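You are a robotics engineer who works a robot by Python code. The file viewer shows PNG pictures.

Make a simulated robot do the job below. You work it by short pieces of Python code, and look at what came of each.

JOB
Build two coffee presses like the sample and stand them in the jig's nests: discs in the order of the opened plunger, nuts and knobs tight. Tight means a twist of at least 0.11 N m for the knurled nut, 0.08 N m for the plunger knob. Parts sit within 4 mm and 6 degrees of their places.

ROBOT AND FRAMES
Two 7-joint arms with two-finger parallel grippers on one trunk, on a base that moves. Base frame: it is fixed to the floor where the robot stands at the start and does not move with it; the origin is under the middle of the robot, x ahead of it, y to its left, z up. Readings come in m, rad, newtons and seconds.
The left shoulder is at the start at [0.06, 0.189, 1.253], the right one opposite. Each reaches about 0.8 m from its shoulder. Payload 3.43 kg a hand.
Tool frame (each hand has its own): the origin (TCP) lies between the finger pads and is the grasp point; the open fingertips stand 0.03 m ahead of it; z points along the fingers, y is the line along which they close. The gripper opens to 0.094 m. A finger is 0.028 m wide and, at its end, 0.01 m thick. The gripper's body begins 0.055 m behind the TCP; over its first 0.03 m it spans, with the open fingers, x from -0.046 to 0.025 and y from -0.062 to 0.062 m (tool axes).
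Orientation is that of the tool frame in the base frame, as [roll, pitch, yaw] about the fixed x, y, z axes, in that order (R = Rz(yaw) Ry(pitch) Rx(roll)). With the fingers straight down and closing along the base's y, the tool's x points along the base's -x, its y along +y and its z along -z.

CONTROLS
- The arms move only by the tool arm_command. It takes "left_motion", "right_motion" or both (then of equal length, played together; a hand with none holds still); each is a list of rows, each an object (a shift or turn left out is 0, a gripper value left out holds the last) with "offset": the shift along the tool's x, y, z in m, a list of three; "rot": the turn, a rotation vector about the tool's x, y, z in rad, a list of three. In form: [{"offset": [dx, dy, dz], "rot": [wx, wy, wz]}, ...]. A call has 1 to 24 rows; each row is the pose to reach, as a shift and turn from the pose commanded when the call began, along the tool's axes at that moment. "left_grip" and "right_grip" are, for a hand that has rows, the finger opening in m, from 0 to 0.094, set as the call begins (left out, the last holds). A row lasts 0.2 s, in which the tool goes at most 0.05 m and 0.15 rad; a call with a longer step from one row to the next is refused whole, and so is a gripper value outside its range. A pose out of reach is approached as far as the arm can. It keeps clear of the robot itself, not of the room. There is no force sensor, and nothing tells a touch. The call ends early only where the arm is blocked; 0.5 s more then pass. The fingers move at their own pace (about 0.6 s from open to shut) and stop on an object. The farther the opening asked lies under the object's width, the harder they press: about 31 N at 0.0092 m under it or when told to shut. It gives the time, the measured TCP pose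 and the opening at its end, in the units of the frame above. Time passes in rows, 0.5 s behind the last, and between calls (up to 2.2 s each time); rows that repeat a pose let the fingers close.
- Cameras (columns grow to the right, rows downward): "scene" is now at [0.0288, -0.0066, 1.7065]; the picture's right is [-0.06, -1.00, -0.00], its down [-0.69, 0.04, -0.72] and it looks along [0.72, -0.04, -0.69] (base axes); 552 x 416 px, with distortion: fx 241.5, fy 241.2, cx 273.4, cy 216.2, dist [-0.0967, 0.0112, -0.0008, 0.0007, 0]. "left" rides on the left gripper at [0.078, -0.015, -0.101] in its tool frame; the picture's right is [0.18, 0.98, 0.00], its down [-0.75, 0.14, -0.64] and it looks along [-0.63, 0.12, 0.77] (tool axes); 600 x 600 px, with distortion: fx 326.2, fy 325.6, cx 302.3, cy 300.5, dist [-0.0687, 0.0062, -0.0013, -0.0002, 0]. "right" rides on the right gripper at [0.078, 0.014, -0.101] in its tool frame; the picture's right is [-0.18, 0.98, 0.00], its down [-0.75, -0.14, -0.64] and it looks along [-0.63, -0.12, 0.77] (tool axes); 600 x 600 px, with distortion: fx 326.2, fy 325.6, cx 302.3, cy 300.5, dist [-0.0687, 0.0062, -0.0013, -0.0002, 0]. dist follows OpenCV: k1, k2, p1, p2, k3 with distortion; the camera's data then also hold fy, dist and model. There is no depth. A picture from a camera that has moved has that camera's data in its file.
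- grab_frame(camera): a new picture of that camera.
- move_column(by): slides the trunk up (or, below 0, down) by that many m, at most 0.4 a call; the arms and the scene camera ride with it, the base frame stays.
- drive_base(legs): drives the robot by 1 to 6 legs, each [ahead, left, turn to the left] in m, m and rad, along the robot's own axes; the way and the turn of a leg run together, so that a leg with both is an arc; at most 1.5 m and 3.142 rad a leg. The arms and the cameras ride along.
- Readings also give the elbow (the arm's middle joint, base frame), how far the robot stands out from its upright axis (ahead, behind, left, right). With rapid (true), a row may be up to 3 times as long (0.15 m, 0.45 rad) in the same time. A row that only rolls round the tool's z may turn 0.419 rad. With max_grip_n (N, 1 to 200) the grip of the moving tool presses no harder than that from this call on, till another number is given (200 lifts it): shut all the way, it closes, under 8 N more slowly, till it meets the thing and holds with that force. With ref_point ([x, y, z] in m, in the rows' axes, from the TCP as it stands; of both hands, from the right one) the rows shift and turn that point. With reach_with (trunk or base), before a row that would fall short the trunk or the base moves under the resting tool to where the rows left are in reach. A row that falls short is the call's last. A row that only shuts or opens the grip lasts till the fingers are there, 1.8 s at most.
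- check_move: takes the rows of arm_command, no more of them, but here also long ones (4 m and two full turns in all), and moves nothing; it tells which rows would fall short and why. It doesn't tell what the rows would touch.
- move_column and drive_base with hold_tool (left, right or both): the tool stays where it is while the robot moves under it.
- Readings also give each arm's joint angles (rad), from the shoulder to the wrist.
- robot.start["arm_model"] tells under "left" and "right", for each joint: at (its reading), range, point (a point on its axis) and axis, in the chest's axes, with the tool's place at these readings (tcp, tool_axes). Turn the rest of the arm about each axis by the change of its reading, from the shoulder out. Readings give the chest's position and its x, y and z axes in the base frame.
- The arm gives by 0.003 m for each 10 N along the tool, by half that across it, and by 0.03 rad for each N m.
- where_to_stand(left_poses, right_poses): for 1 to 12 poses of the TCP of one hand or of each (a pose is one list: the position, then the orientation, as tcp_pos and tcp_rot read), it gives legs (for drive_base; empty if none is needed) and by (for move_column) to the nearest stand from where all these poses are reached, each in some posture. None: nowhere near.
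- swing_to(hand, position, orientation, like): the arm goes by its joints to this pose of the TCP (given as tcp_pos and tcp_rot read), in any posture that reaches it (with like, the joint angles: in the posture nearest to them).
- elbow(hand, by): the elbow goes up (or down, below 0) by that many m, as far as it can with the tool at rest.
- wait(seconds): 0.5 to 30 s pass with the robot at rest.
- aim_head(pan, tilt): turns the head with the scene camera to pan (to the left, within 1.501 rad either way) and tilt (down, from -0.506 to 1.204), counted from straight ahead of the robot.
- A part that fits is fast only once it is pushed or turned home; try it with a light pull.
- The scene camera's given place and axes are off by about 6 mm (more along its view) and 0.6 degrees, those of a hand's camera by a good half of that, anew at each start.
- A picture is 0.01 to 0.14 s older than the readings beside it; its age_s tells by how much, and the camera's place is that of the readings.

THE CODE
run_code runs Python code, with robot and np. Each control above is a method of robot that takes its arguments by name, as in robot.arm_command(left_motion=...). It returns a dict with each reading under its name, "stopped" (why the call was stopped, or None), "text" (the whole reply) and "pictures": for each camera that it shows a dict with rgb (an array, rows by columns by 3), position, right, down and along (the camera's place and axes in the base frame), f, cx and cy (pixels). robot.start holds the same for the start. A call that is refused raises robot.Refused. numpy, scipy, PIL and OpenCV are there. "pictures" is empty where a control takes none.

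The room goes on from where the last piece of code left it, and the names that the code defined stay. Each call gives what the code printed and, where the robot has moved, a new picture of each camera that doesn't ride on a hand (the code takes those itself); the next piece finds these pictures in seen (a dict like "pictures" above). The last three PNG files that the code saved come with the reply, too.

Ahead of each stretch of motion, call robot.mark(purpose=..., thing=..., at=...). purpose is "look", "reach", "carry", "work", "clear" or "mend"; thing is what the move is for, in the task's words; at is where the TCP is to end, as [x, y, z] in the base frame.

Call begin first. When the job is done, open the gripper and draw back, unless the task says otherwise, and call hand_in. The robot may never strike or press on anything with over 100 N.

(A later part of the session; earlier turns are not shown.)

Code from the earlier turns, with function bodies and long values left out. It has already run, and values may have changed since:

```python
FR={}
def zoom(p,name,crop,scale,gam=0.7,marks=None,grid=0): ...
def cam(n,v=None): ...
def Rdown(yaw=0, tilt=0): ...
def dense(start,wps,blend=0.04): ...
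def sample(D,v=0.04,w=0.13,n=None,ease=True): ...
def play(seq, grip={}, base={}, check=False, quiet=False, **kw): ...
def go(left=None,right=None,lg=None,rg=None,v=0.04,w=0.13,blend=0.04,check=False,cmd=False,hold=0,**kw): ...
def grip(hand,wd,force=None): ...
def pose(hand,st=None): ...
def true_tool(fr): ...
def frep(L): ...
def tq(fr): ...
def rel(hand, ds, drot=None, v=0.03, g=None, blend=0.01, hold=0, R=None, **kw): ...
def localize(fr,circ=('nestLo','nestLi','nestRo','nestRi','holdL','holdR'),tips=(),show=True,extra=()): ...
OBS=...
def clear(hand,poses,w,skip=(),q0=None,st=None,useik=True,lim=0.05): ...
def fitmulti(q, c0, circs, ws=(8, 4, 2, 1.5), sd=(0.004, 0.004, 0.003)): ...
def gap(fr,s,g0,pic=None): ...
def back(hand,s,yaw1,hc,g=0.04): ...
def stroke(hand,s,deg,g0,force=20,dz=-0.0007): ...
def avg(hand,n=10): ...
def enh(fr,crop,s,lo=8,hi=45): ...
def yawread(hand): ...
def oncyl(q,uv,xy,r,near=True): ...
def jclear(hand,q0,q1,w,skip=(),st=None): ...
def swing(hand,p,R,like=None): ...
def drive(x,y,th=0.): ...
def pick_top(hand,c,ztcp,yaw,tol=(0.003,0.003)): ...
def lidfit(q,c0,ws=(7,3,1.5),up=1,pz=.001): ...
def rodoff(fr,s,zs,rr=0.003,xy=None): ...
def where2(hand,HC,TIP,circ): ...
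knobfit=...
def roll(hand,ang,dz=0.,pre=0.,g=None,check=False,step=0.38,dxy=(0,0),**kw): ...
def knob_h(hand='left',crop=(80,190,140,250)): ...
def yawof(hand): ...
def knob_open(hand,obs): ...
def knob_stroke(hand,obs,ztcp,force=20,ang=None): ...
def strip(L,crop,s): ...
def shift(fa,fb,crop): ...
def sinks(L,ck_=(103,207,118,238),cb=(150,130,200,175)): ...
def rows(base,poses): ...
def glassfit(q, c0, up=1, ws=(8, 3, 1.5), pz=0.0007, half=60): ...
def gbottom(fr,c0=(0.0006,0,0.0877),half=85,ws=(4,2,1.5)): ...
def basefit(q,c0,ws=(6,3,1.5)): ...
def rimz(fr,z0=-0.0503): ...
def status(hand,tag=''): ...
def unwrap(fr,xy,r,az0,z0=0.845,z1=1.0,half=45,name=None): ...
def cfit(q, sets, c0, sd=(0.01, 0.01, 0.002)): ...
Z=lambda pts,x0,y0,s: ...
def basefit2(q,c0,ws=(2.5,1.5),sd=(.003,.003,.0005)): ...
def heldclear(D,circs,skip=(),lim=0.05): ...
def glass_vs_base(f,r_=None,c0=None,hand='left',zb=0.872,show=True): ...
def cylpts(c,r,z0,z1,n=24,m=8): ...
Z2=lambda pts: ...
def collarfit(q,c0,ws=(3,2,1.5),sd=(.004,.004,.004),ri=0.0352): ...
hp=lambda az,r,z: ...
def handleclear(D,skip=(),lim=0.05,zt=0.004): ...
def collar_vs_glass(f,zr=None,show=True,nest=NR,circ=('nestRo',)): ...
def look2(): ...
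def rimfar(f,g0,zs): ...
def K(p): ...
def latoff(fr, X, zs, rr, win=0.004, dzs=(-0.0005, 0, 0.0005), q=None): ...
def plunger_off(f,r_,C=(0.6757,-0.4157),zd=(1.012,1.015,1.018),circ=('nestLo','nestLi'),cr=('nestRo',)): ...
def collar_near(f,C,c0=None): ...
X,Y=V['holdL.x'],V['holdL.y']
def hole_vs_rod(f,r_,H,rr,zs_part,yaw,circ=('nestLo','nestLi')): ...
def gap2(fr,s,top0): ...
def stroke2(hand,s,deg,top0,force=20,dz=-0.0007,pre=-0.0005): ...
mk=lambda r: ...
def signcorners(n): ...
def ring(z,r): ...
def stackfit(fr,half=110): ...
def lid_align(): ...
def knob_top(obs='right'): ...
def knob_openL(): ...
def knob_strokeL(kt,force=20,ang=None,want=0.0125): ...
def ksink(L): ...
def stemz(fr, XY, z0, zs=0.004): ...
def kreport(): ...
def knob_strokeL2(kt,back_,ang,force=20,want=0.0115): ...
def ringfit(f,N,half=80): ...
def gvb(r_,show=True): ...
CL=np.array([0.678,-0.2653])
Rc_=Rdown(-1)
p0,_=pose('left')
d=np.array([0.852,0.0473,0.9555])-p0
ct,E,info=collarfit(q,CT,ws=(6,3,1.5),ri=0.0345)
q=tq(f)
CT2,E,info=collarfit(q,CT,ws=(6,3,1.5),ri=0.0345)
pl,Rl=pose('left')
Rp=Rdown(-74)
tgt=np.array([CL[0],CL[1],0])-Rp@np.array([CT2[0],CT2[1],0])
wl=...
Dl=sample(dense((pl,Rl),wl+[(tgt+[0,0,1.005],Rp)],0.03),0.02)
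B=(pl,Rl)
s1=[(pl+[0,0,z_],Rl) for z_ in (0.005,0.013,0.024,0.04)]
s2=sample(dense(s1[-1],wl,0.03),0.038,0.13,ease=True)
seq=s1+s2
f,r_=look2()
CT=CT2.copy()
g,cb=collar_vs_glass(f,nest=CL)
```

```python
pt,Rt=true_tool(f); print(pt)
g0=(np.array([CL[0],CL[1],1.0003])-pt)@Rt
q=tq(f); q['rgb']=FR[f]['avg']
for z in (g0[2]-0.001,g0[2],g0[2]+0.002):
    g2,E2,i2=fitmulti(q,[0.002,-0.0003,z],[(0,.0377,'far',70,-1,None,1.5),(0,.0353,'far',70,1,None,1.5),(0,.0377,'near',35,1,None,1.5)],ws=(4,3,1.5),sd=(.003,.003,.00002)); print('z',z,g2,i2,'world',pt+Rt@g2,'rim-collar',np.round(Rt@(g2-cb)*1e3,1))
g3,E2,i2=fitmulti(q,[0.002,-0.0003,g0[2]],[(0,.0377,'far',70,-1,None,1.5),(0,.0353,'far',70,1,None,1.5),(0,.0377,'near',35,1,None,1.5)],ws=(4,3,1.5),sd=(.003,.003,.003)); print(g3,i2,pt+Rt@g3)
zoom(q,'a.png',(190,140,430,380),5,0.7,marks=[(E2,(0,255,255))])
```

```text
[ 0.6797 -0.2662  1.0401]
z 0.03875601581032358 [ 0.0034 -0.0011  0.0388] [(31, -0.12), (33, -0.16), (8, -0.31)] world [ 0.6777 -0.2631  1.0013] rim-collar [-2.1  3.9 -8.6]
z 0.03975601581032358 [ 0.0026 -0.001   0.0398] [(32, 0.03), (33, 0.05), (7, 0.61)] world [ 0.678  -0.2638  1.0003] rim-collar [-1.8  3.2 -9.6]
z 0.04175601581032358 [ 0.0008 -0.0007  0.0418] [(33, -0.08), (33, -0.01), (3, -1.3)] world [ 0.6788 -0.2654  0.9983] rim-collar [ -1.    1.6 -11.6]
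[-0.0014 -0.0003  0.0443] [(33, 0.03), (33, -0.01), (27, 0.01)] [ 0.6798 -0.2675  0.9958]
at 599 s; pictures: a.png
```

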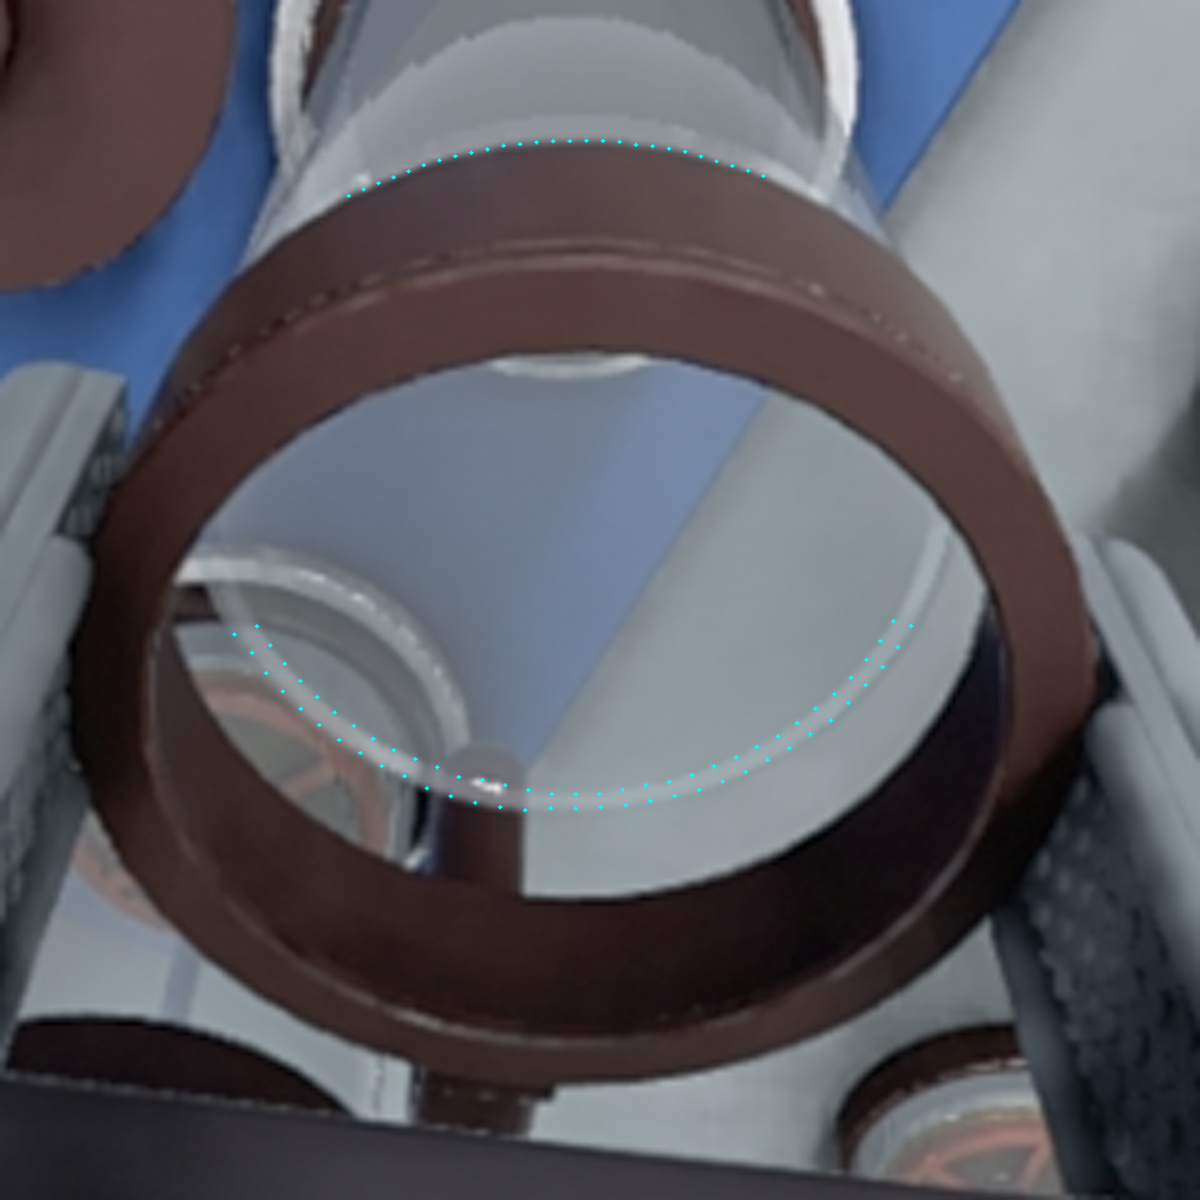

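```python
def rimfull(f,g0,show=True,half=30):
    q=tq(f); q['rgb']=FR[f]['avg']; pt,Rt=true_tool(f)
    g3,E2,i2=fitmulti(q,g0,[(0,.0377,'far',70,-1,None,1.5),(0,.0353,'far',70,1,None,1.5),(0,.0377,'near',half,-1,None,1.5)],ws=(3,2,1.5),sd=(.003,.003,.003)); print('rim',g3,i2,'world',pt+Rt@g3)
    if show: zoom(q,'a.png',(190,140,430,380),5,0.7,marks=[(E2,(0,255,255))])
    return g3
g3=rimfull(f,[0.0022,-0.001,0.0402]); print('rim-collar',np.round(Rt@(g3-cb)*1e3,1))
```

```text
rim [ 0.0015 -0.0007  0.0411] [(33, -0.04), (33, -0.02), (31, 0.02)] world [ 0.6786 -0.2648  0.999 ]
rim-collar [ -1.2   2.2 -10.9]
at 599 s; pictures: a.png
```

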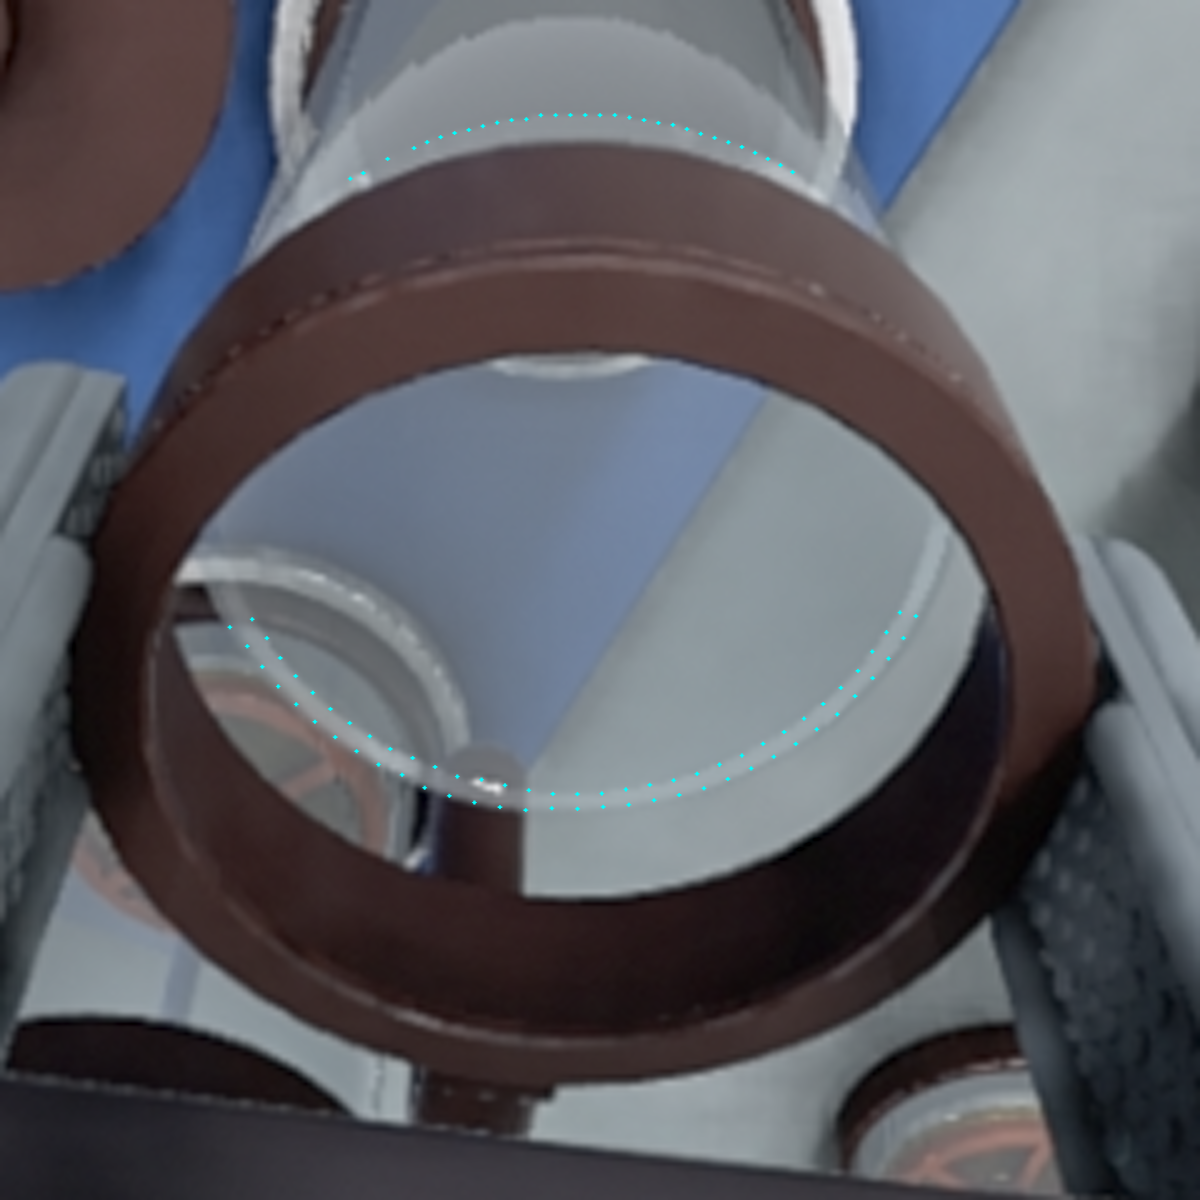

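```python
pA,RA=pose('left'); gW=pA+RA@g3
rel('left',[[-0.001,0.0018,-0.0075]],R=Rp,v=0.005)
f=avg('left',6); FR[f]['rgb']=FR[f]['avg'].round().astype(np.uint8)
pB,RB=pose('left'); gp=(gW-pB)@RB; print('pred rim in tool',gp)
q=tq(f); q['rgb']=FR[f]['avg']
g4,E2,i2=fitmulti(q,gp,[(0,.0377,'far',70,-1,None,1.5),(0,.0353,'far',70,1,None,1.5)],ws=(4,3,1.5),sd=(.003,.003,.00002)); print(g4,i2,'rim-collar',np.round(RB@(g4-cb)*1e3,1))
zoom(q,'a.png',(190,140,430,380),5,0.7,marks=[(E2,(0,255,255))])
```

```text
left t=599.8 p [ 0.6767 -0.264   1.0323] err mm [-1.4  0.7  0.2] rot mrad [ 4.  2. -4.] w 0.0828 q [-0.524, 0.686, 0.506, 1.646, -0.009, 0.304, -0.763]
["left joints allow a turn about the tool's z of: [2.094, -3.665]"]
pred rim in tool [-0.0015  0.0009  0.0338]
[-0.0024 -0.0006  0.0338] [(29, 0.02), (33, 0.02)] rim-collar [-0.1 -1.5 -3.7]
at 600 s; pictures: scene, a.png
```

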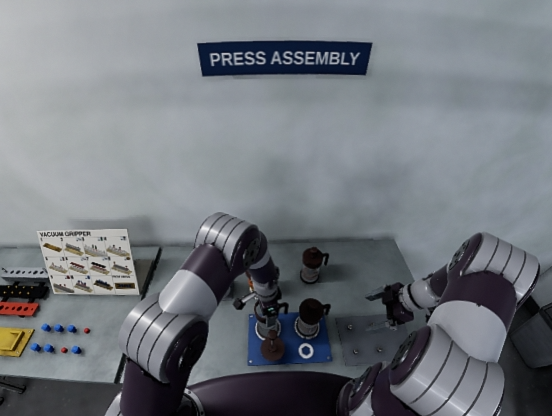

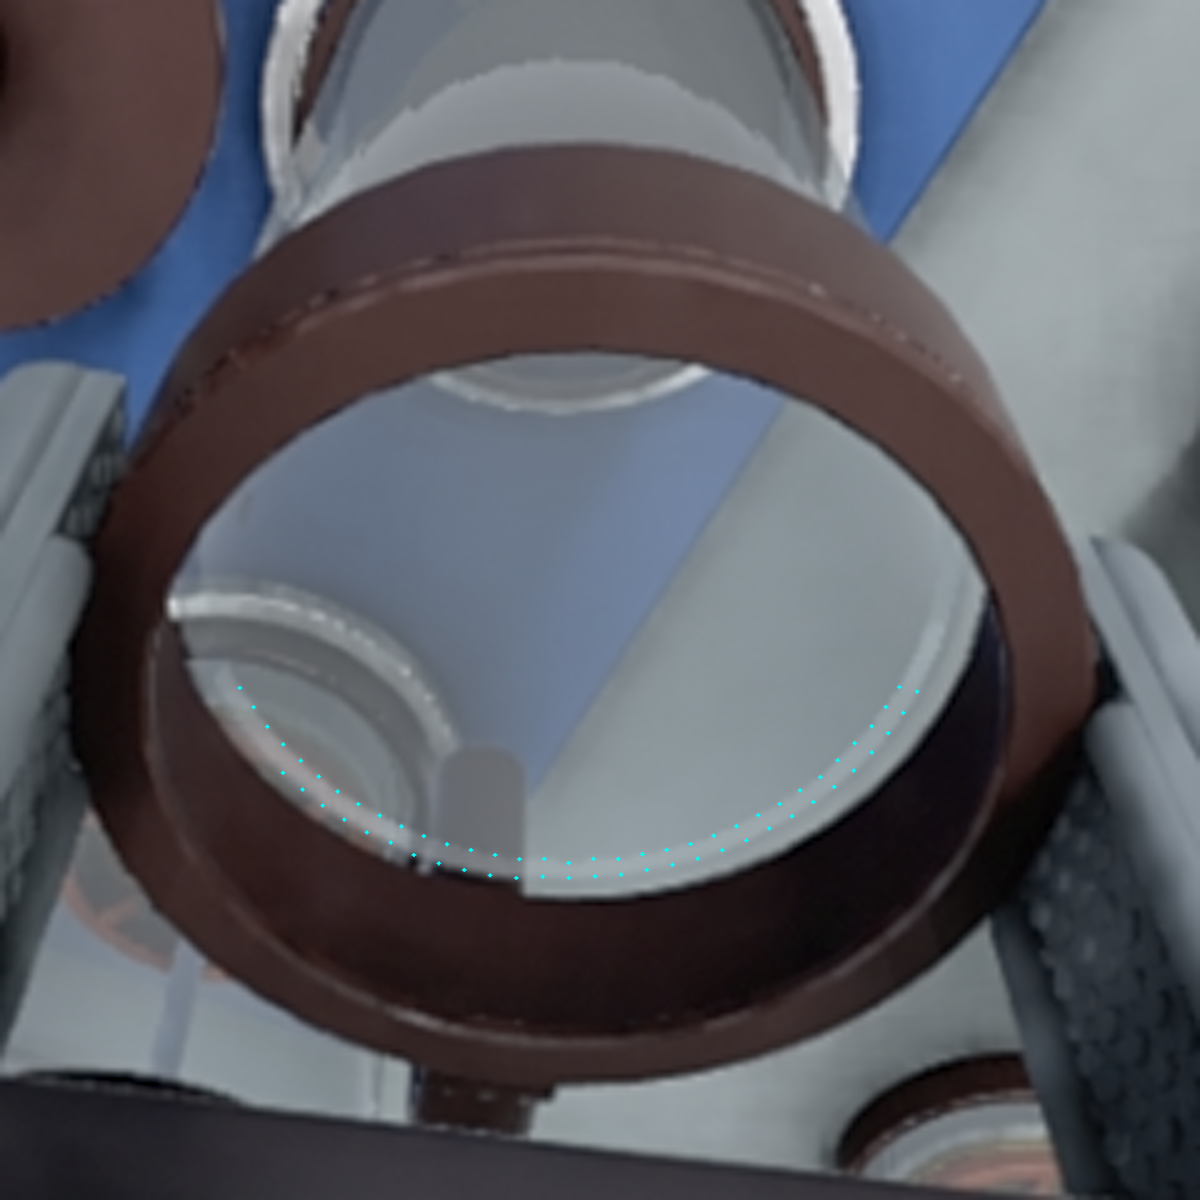

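```python
rel('left',[[-0.0001,-0.0006,-0.003],[-0.0001,-0.0006,-0.010]],R=Rp,v=0.003,blend=0.002)
f=avg('left',6); FR[f]['rgb']=FR[f]['avg'].round().astype(np.uint8)
q=tq(f); ct,E,info=collarfit(q,CT,ws=(3,2,1.5),ri=0.0345); print(ct,info)
zoom(q,'a.png',(190,100,430,380),4.2,0.7)
```

```text
left t=601.1 p [ 0.6764 -0.2628  1.0209] err mm [-0.2  1.9 -1.4] rot mrad [ 3.  2. -1.] w 0.0828 q [-0.524, 0.712, 0.515, 1.632, -0.009, 0.284, -0.764]
["left joints allow a turn about the tool's z of: [2.094, -3.665]"]
[-0.0006 -0.0002  0.0053] [(27, -0.01), (27, 0.03)]
at 601 s; pictures: scene, a.png
```

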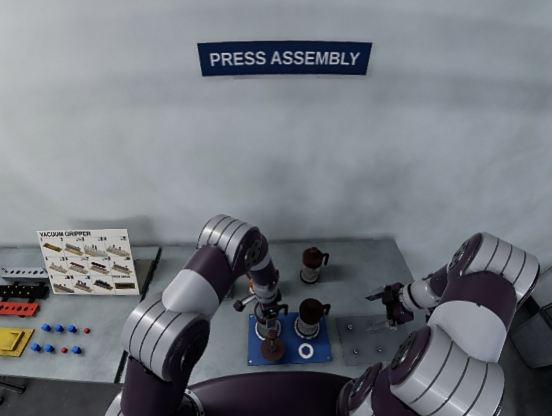

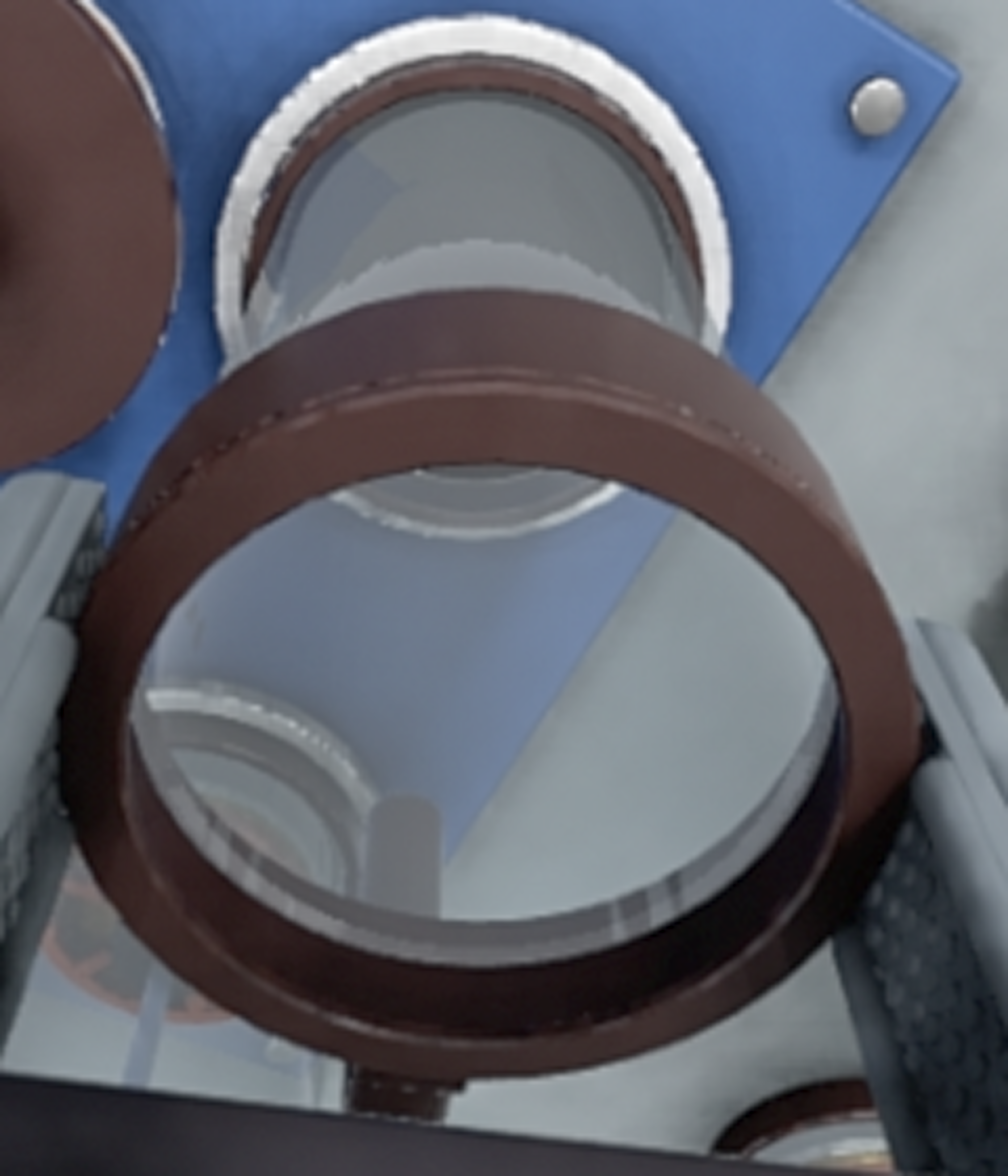

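```python
robot.mark(purpose='work',thing='collar with handle of the second press',at=[0.6768,-0.264,1.0075])
rel('left',[[0.0003,-0.001,-0.016]],R=Rp,v=0.005)
f,r_=look2()
pt,Rt=localize(f,circ=('nestLo',))
q=tq(f); ct,E,info=collarfit(q,CT,ws=(3,2,1.5),ri=0.0345); print(ct,info,'collar top world',pt+Rt@ct)
zoom(q,'a.png',(190,100,430,380),4.2,0.7)
zoom(FR[r_],'c.png',(240,160,440,360),5,0.7,grid=20)
```

```text
left t=602.4 p [ 0.6763 -0.2653  1.0088] err mm [-0.4 -1.5  4. ] rot mrad [ 2.  1. -4.] w 0.0828 q [-0.527, 0.754, 0.52, 1.6, -0.003, 0.267, -0.766]
["left joints allow a turn about the tool's z of: [2.269, -3.665]"]
L298 R299
L298 loc: screws 2 [-0.  -0.1 -0.1 -0.2] edges [10] corr [ 1.1  0.1 -0.1 -0.4  3.2  0.4]
[-0.0006 -0.0001  0.0054] [(27, 0.01), (33, -0.01)] collar top world [ 0.6777 -0.2652  1.0036]
at 602 s; pictures: scene, a.png, c.png
```

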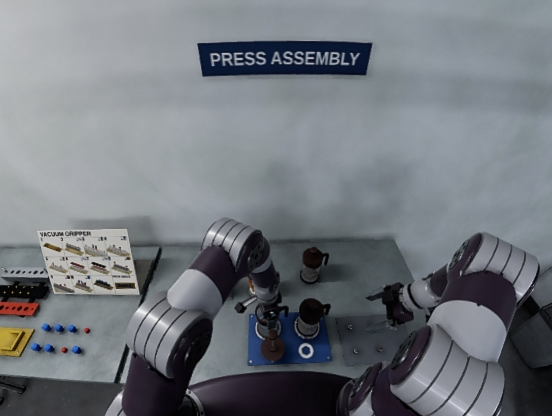

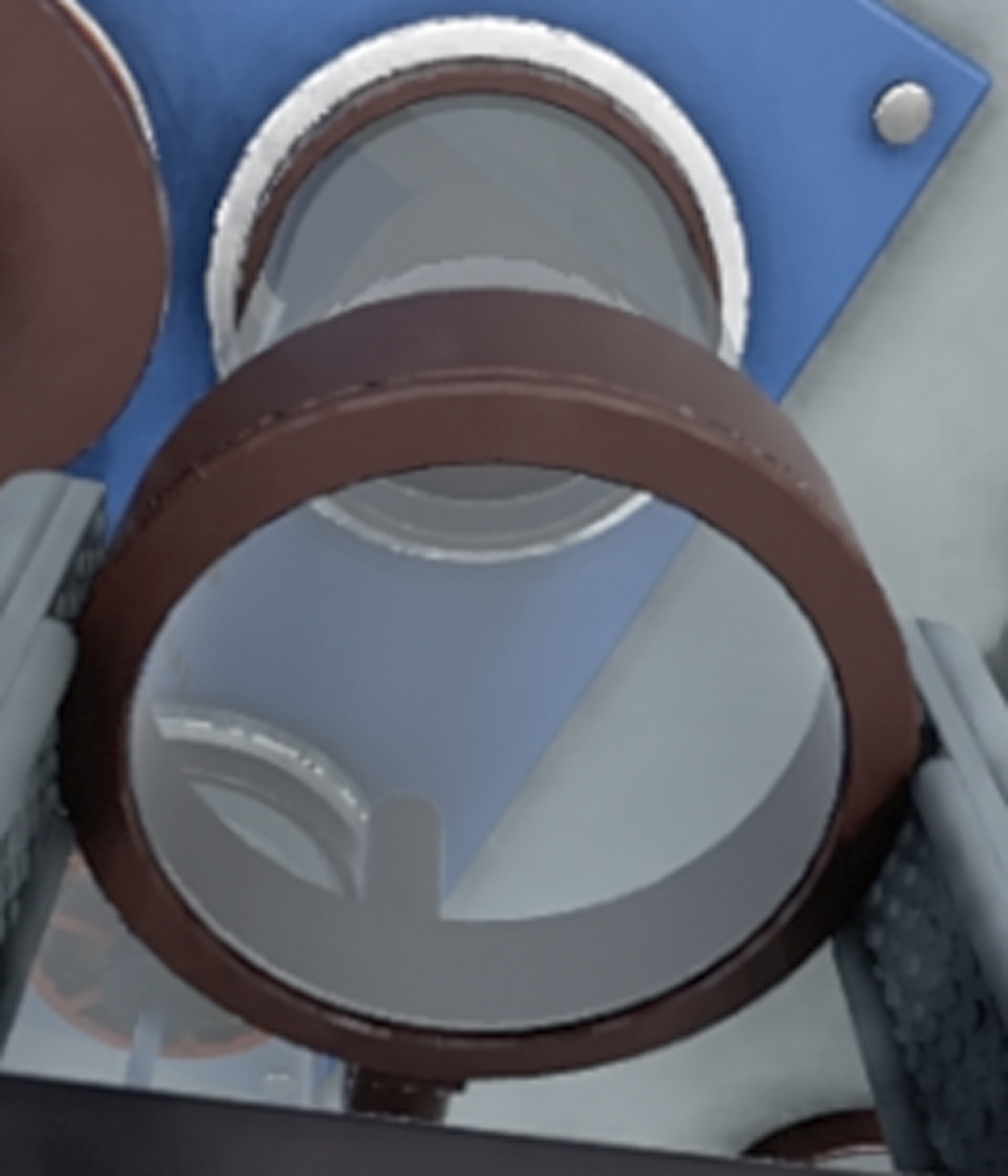

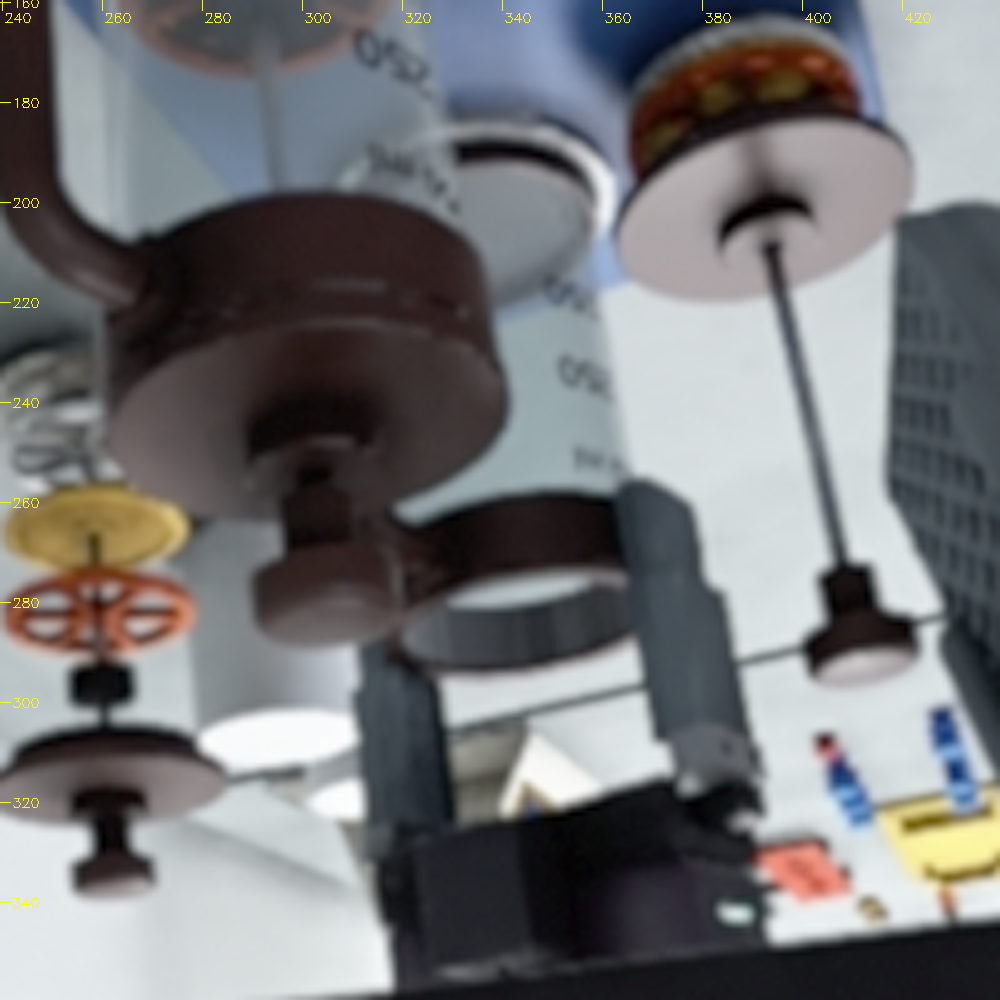

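```python
CL=np.array([0.6777,-0.2652])
hd=np.array([np.cos(np.radians(-74)),np.sin(np.radians(-74))])
OBS['collarL']=np.vstack([cylpts(CL,0.0416,0.979,1.004,m=3),cylpts(CL+0.075*hd,0.008,0.91,0.99,n=6,m=6),cylpts(CL+0.058*hd,0.008,0.985,0.999,n=6,m=2)])
pl,Rl=pose('left'); Rk=Rdown(-180)
wl=[(np.array([pl[0],pl[1],1.105]),Rp),(np.array([0.63,-0.273,1.125]),Rdown(-127)),(np.array([X,Y,1.11]),Rdown(-172)),(np.array([X,Y,1.088]),Rk)]
Dl=sample(dense((pl,Rl),wl,0.02),0.02)
clear('left',Dl,0.092)
go(left=wl,blend=0.02,check=True)
```

```text
{'rodL': (0.008, 'finger', 0), 'glassL': (0.006, 'finger', 0), 'collarL': (0.003, 'finger', 0)} ik err 0.0000
 q min [-0.71  0.42  0.35  1.62 -0.    0.23 -2.43] max [-0.53  0.73  0.51  2.02  0.    0.43 -0.76] end [-0.71  0.46  0.46  2.    0.    0.23 -2.43]
check: 18 rows every row is in reach
at 602 s; pictures: scene
```

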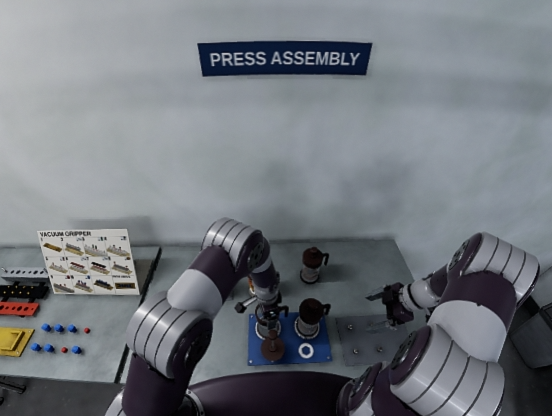

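```python
robot.mark(purpose='clear',thing='collar with handle of the second press',at=[0.677,-0.265,1.095])
grip('left',0.093)
pl,Rl=pose('left')
seq=[(pl+[0.0005,0,z_],Rl) for z_ in (0.007,0.018,0.033,0.052,0.072,0.088)]
play({'left':seq},{},{'left':(pl,Rl)})
wl=[(np.array([0.635,-0.272,1.115]),Rdown(-122)),(np.array([X,Y,1.108]),Rdown(-172)),(np.array([X,Y,1.088]),Rk)]
robot.mark(purpose='reach',thing='knob of the second plunger',at=[X,Y,1.05])
go(left=wl,lg=0.05,blend=0.02)
f,r_=look2()
zoom(FR[f],'b.png',(0,0,600,600),1.7,0.7,grid=50)
zoom(FR[r_],'c.png',(240,160,440,360),5,0.7,grid=20)
```

```text
left grip -> 0.0928 p [ 0.6772 -0.2639  1.0044] None
left t=604.8 p [ 0.6799 -0.2637  1.0939] err mm [2.2 0.2 1.5] rot mrad [ 2. -0. -0.] w 0.0928 q [-0.522, 0.529, 0.459, 1.724, 0.0, 0.431, -0.773]
["left joints allow a turn about the tool's z of: [2.094, -3.665]"]
left t=608.3 p [ 0.5846 -0.2789  1.0883] err mm [-3.6  0.7  0.3] rot mrad [ 2. -4.  2.] w 0.0505 q [-0.721, 0.38, 0.574, 1.939, -0.019, 0.244, -2.4]
["left joints allow a turn about the tool's z of: [0.524, -5.411]"]
L300 R301
at 608 s; pictures: scene, b.png, c.png
```

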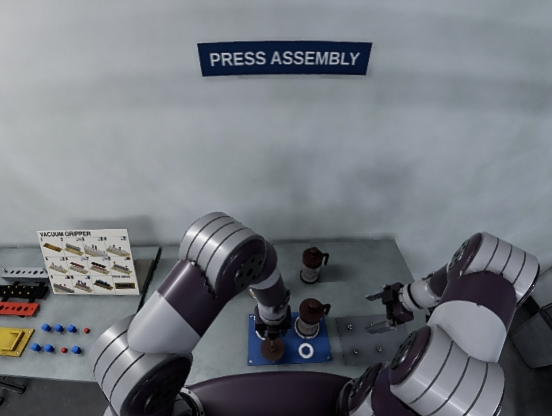

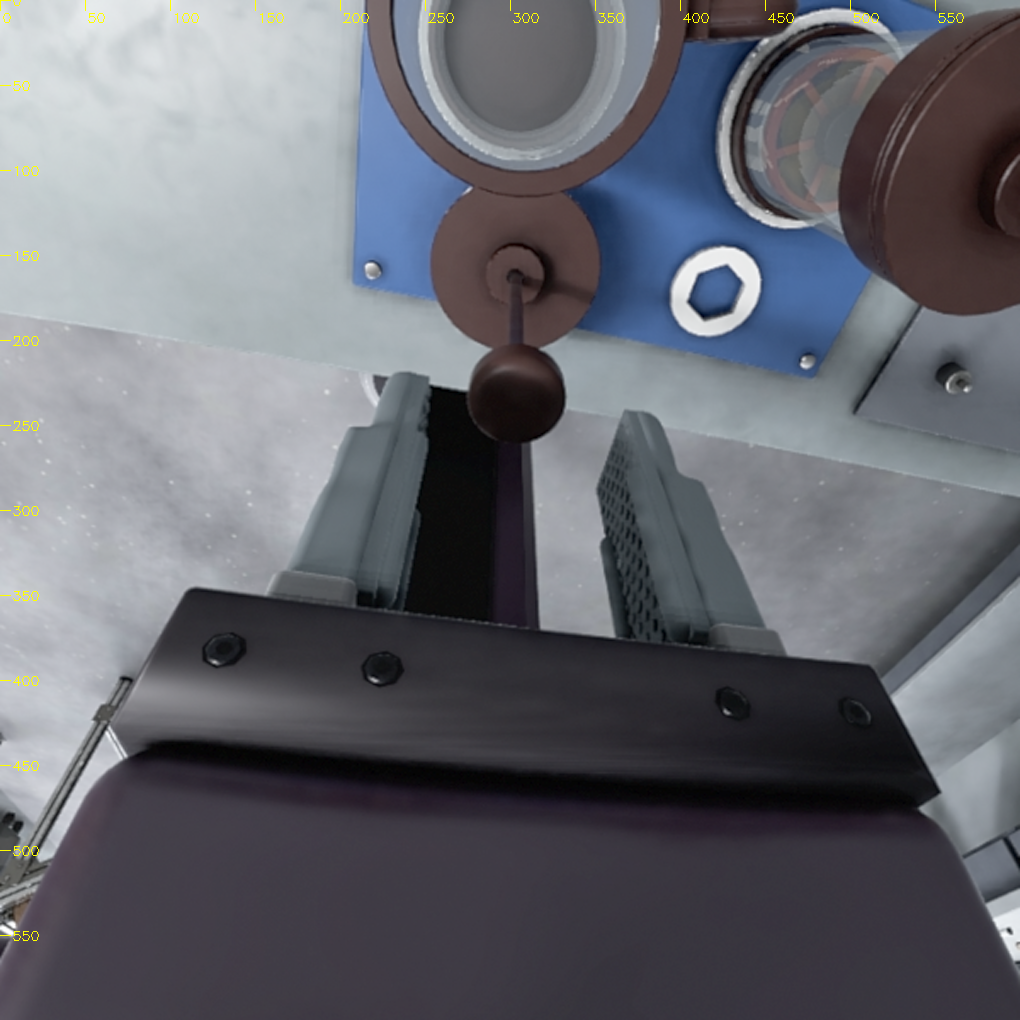

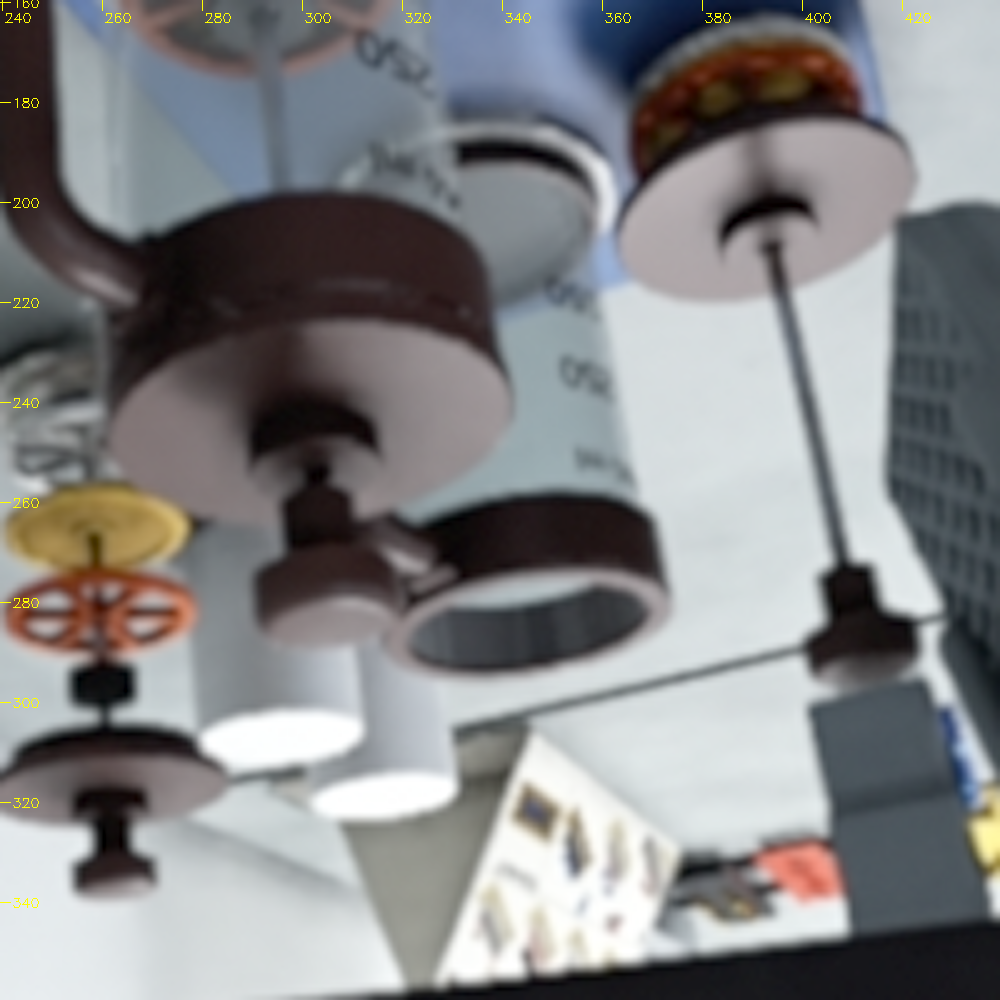

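```python
pt,Rt=localize(f,circ=('holdR','nestRo'))
q=cam(f); q['rgb']=FR[f]['avg']
kb,E,info=knobfit(q,[X,Y,1.043]); print('tool',pt,'knob',kb,info,'knob-tool',np.round((kb-pt)*1e3,1))
cl,E2,info=fitmulti(q,[CL[0],CL[1],1.0036],[(0,.0412,-180+0,60,1,None,5)],ws=(5,3,1.5),sd=(.003,.003,.0001)) if False else fitmulti(q,[CL[0],CL[1],1.0036],[(0,.0345,'near',75,-1,None,5)],ws=(5,3,1.5),sd=(.003,.003,.0001)); print('collar',cl,info)
zoom(FR[f],'a.png',(200,0,420,280),4,0.7,marks=[(E,(255,0,0)),(E2,(0,255,255))],grid=20)
localize(r_,circ=('nestRo','holdR'))
latoff(r_,CL,(0.985,0.99,0.995),0.0416); latoff(r_,(X,Y),(0.95,0.97,0.99,1.01),0.003,win=0.0028); latoff(r_,(X,Y),(1.037,),0.0143)
```

```text
L300 loc: screws 2 [-0.3 -0.2  0.2 -0.1] edges [33, 9] corr [ 1.3 -0.8 -1.5  2.9  4.3  1.8]
tool [ 0.5868 -0.2804  1.0887] knob [ 0.5889 -0.2793  1.043 ] [(26, 0.14), (26, 0.05)] knob-tool [  2.1   1.1 -45.7]
collar [ 0.6774 -0.2653  1.0036] [(33, -0.01)]
R301 loc: screws 2 [-0.2  0.2 -0.5 -0.3] edges [10, 33] corr [-0.2 -0.2 -0.3  1.5 -1.   2.6]
R301 n [-0.96  0.27] z,off,r: [[0.985, 0.25, 38.637], [0.99, -1.5, 40.294], [0.995, 0.1, 38.888]]
R301 n [-1.    0.07] z,off,r: [[0.95, -0.8, 2.1], [0.97, -0.9, 2.0], [0.99, -1.0, 2.0], [1.01, -1.05, 1.95]]
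R301 n [-1.    0.07] z,off,r: [[1.037, -1.2, 13.7]]
at 608 s; pictures: a.png
```

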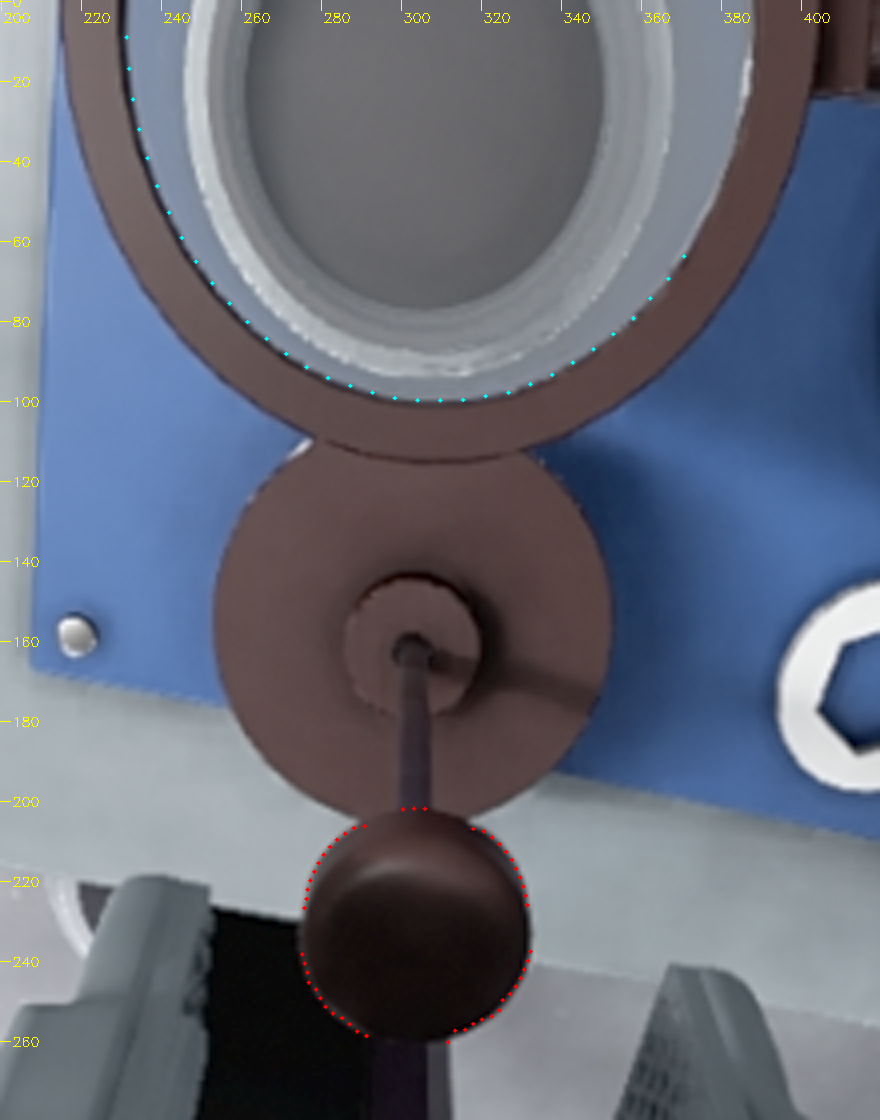

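```python
CL=np.array([0.6775,-0.2653])
rel('left',[[0.0019,0.0009,-0.0385]],R=Rk,v=0.018)
f,r_=look2()
pt,Rt=localize(f,circ=('holdR',))
kt,E,info=knobfit(tq(f),(kb-pt)@Rt,up=-1); print('knob in tool',kt,info,'world off',Rt@kt)
zoom(FR[f],'a.png',(200,120,420,360),4,0.7,marks=[(E,(255,0,0))],grid=20)
zoom(FR[r_],'c.png',(340,220,460,340),8,0.7,grid=20)
```

```text
left t=609.4 p [ 0.5879 -0.2803  1.0495] err mm [ 1.3 -2.3 -0.2] rot mrad [ 2. -6.  7.] w 0.0505 q [-0.716, 0.49, 0.616, 1.869, -0.028, 0.161, -2.393]
["left joints allow a turn about the tool's z of: [0.524, -5.411]"]
L302 R303
L302 loc: screws 2 [-0.2 -0.2  0.1 -0. ] edges [33] corr [ 0.7 -0.2 -1.8  2.1  2.5  3.3]
knob in tool [-0.0006 -0.0016  0.0076] [(16, 0.07), (23, -0.09)] world off [-0.0005  0.0015 -0.0076]
at 609 s; pictures: scene, a.png, c.png
```

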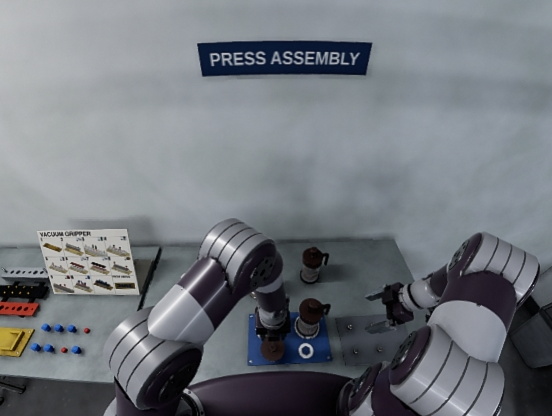

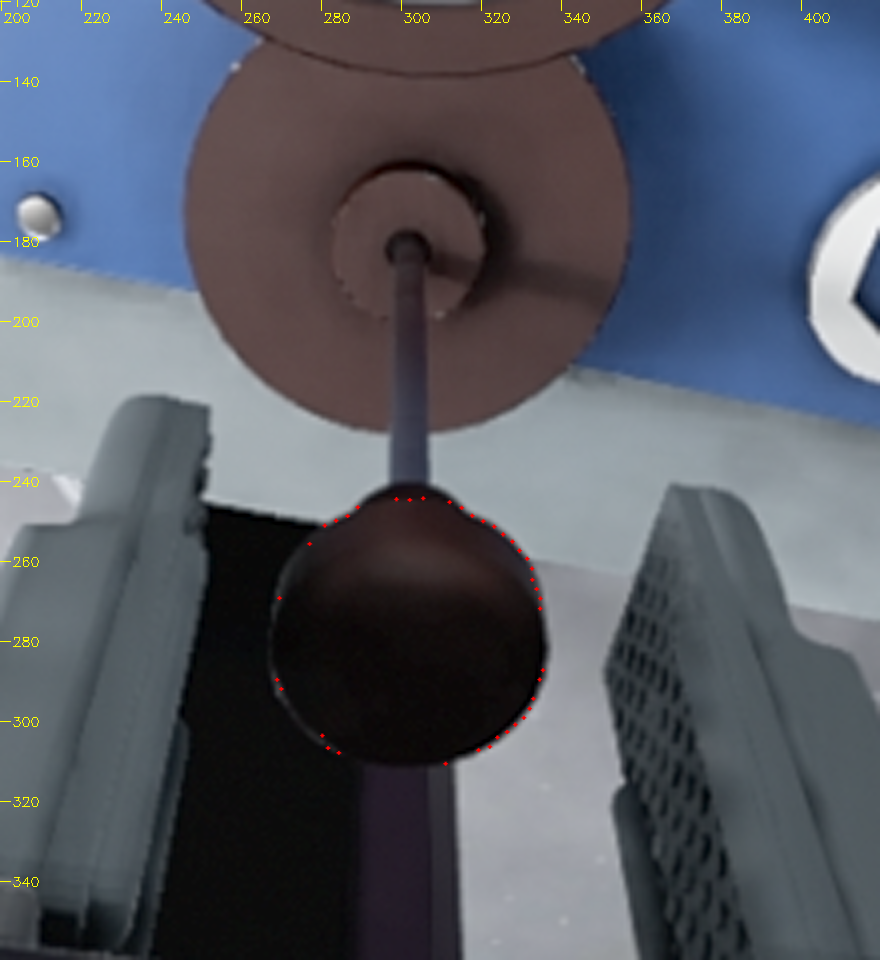

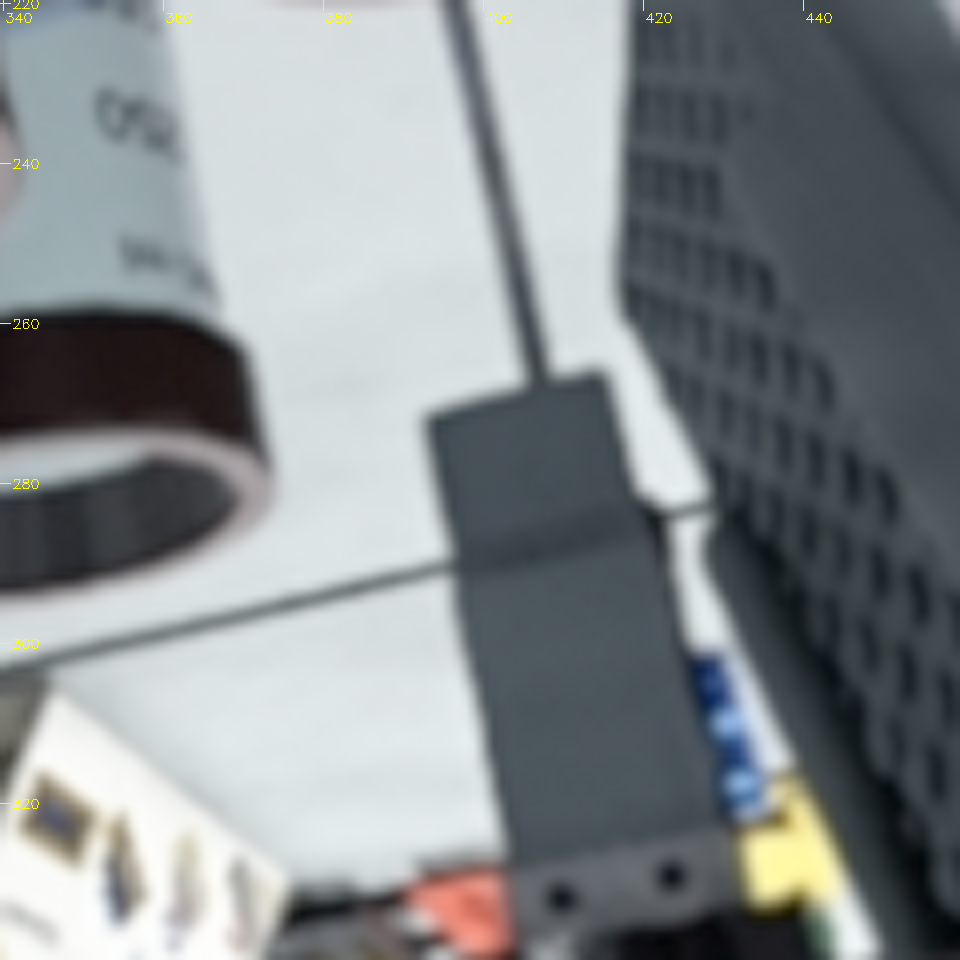

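```python
robot.mark(purpose='reach',thing='knob of the second plunger',at=[0.588,-0.28,1.05])
grip('left',0.0,200)
f,r_=look2()
pt,Rt=localize(f,circ=('holdR',))
kt,E,info=knobfit(tq(f),kt,up=-1); print('knob in tool',kt,info)
Ld,E2,info=lidfit(tq(f),[-0.001,-0.0006,0.1384],up=-1); print('lid in tool',Ld,info,'world',pt+Rt@Ld)
zoom(FR[f],'a.png',(200,100,420,340),4,0.7,marks=[(E,(255,0,0)),(E2,(0,255,255))],grid=20)
pl,Rl=pose('left')
tl=np.array([CL[0]-0.002,CL[1],0])
wl=[(pl+[0,0,0.025],Rk),(pl+[-0.008,0,0.05],Rk),(np.array([pl[0]-0.008,pl[1],1.228]),Rk),(tl+[0,0,1.228],Rk),(tl+[0,0,1.203],Rk)]
Dl=sample(dense((pl,Rl),wl,0.012),0.01)
clear('left',Dl,0.03,skip=('rodL','lidL','stackL')); heldclear(Dl,[(0.146,0.158,0.042),(0.158,0.184,0.033),(0.18,0.195,0.012)],skip=('rodL','lidL','stackL'))
go(left=wl,blend=0.012,check=True)
```

```text
left grip -> 0.028 p [ 0.5879 -0.2802  1.0491] None
L304 R305
L304 loc: screws 2 [-0.3 -0.2  0.1 -0. ] edges [33] corr [ 0.7 -0.2 -2.   2.2  2.4  3.3]
knob in tool [-0.0008 -0.0002  0.0075] [(14, 0.31), (15, 0.05)]
lid in tool [-0.0033 -0.0014  0.1371] [(33, 0.03), (23, 0.04), (29, 0.24)] world [ 0.5874 -0.2797  0.9132]
{'glassL': (0.045, 'finger', 0), 'collarL': (0.04, 'finger', 0)} ik err 0.0000
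 q min [-0.73  0.2   0.06  1.88 -0.02  0.17 -2.61] max [-0.53  0.49  0.6   2.14  0.    0.73 -2.4 ] end [-0.53  0.45  0.09  1.93  0.    0.67 -2.61]
held {'glassL': (0.011, 0), 'collarL': (0.016, 11)}
check: 9 rows every row is in reach
at 610 s; pictures: scene, a.png
```

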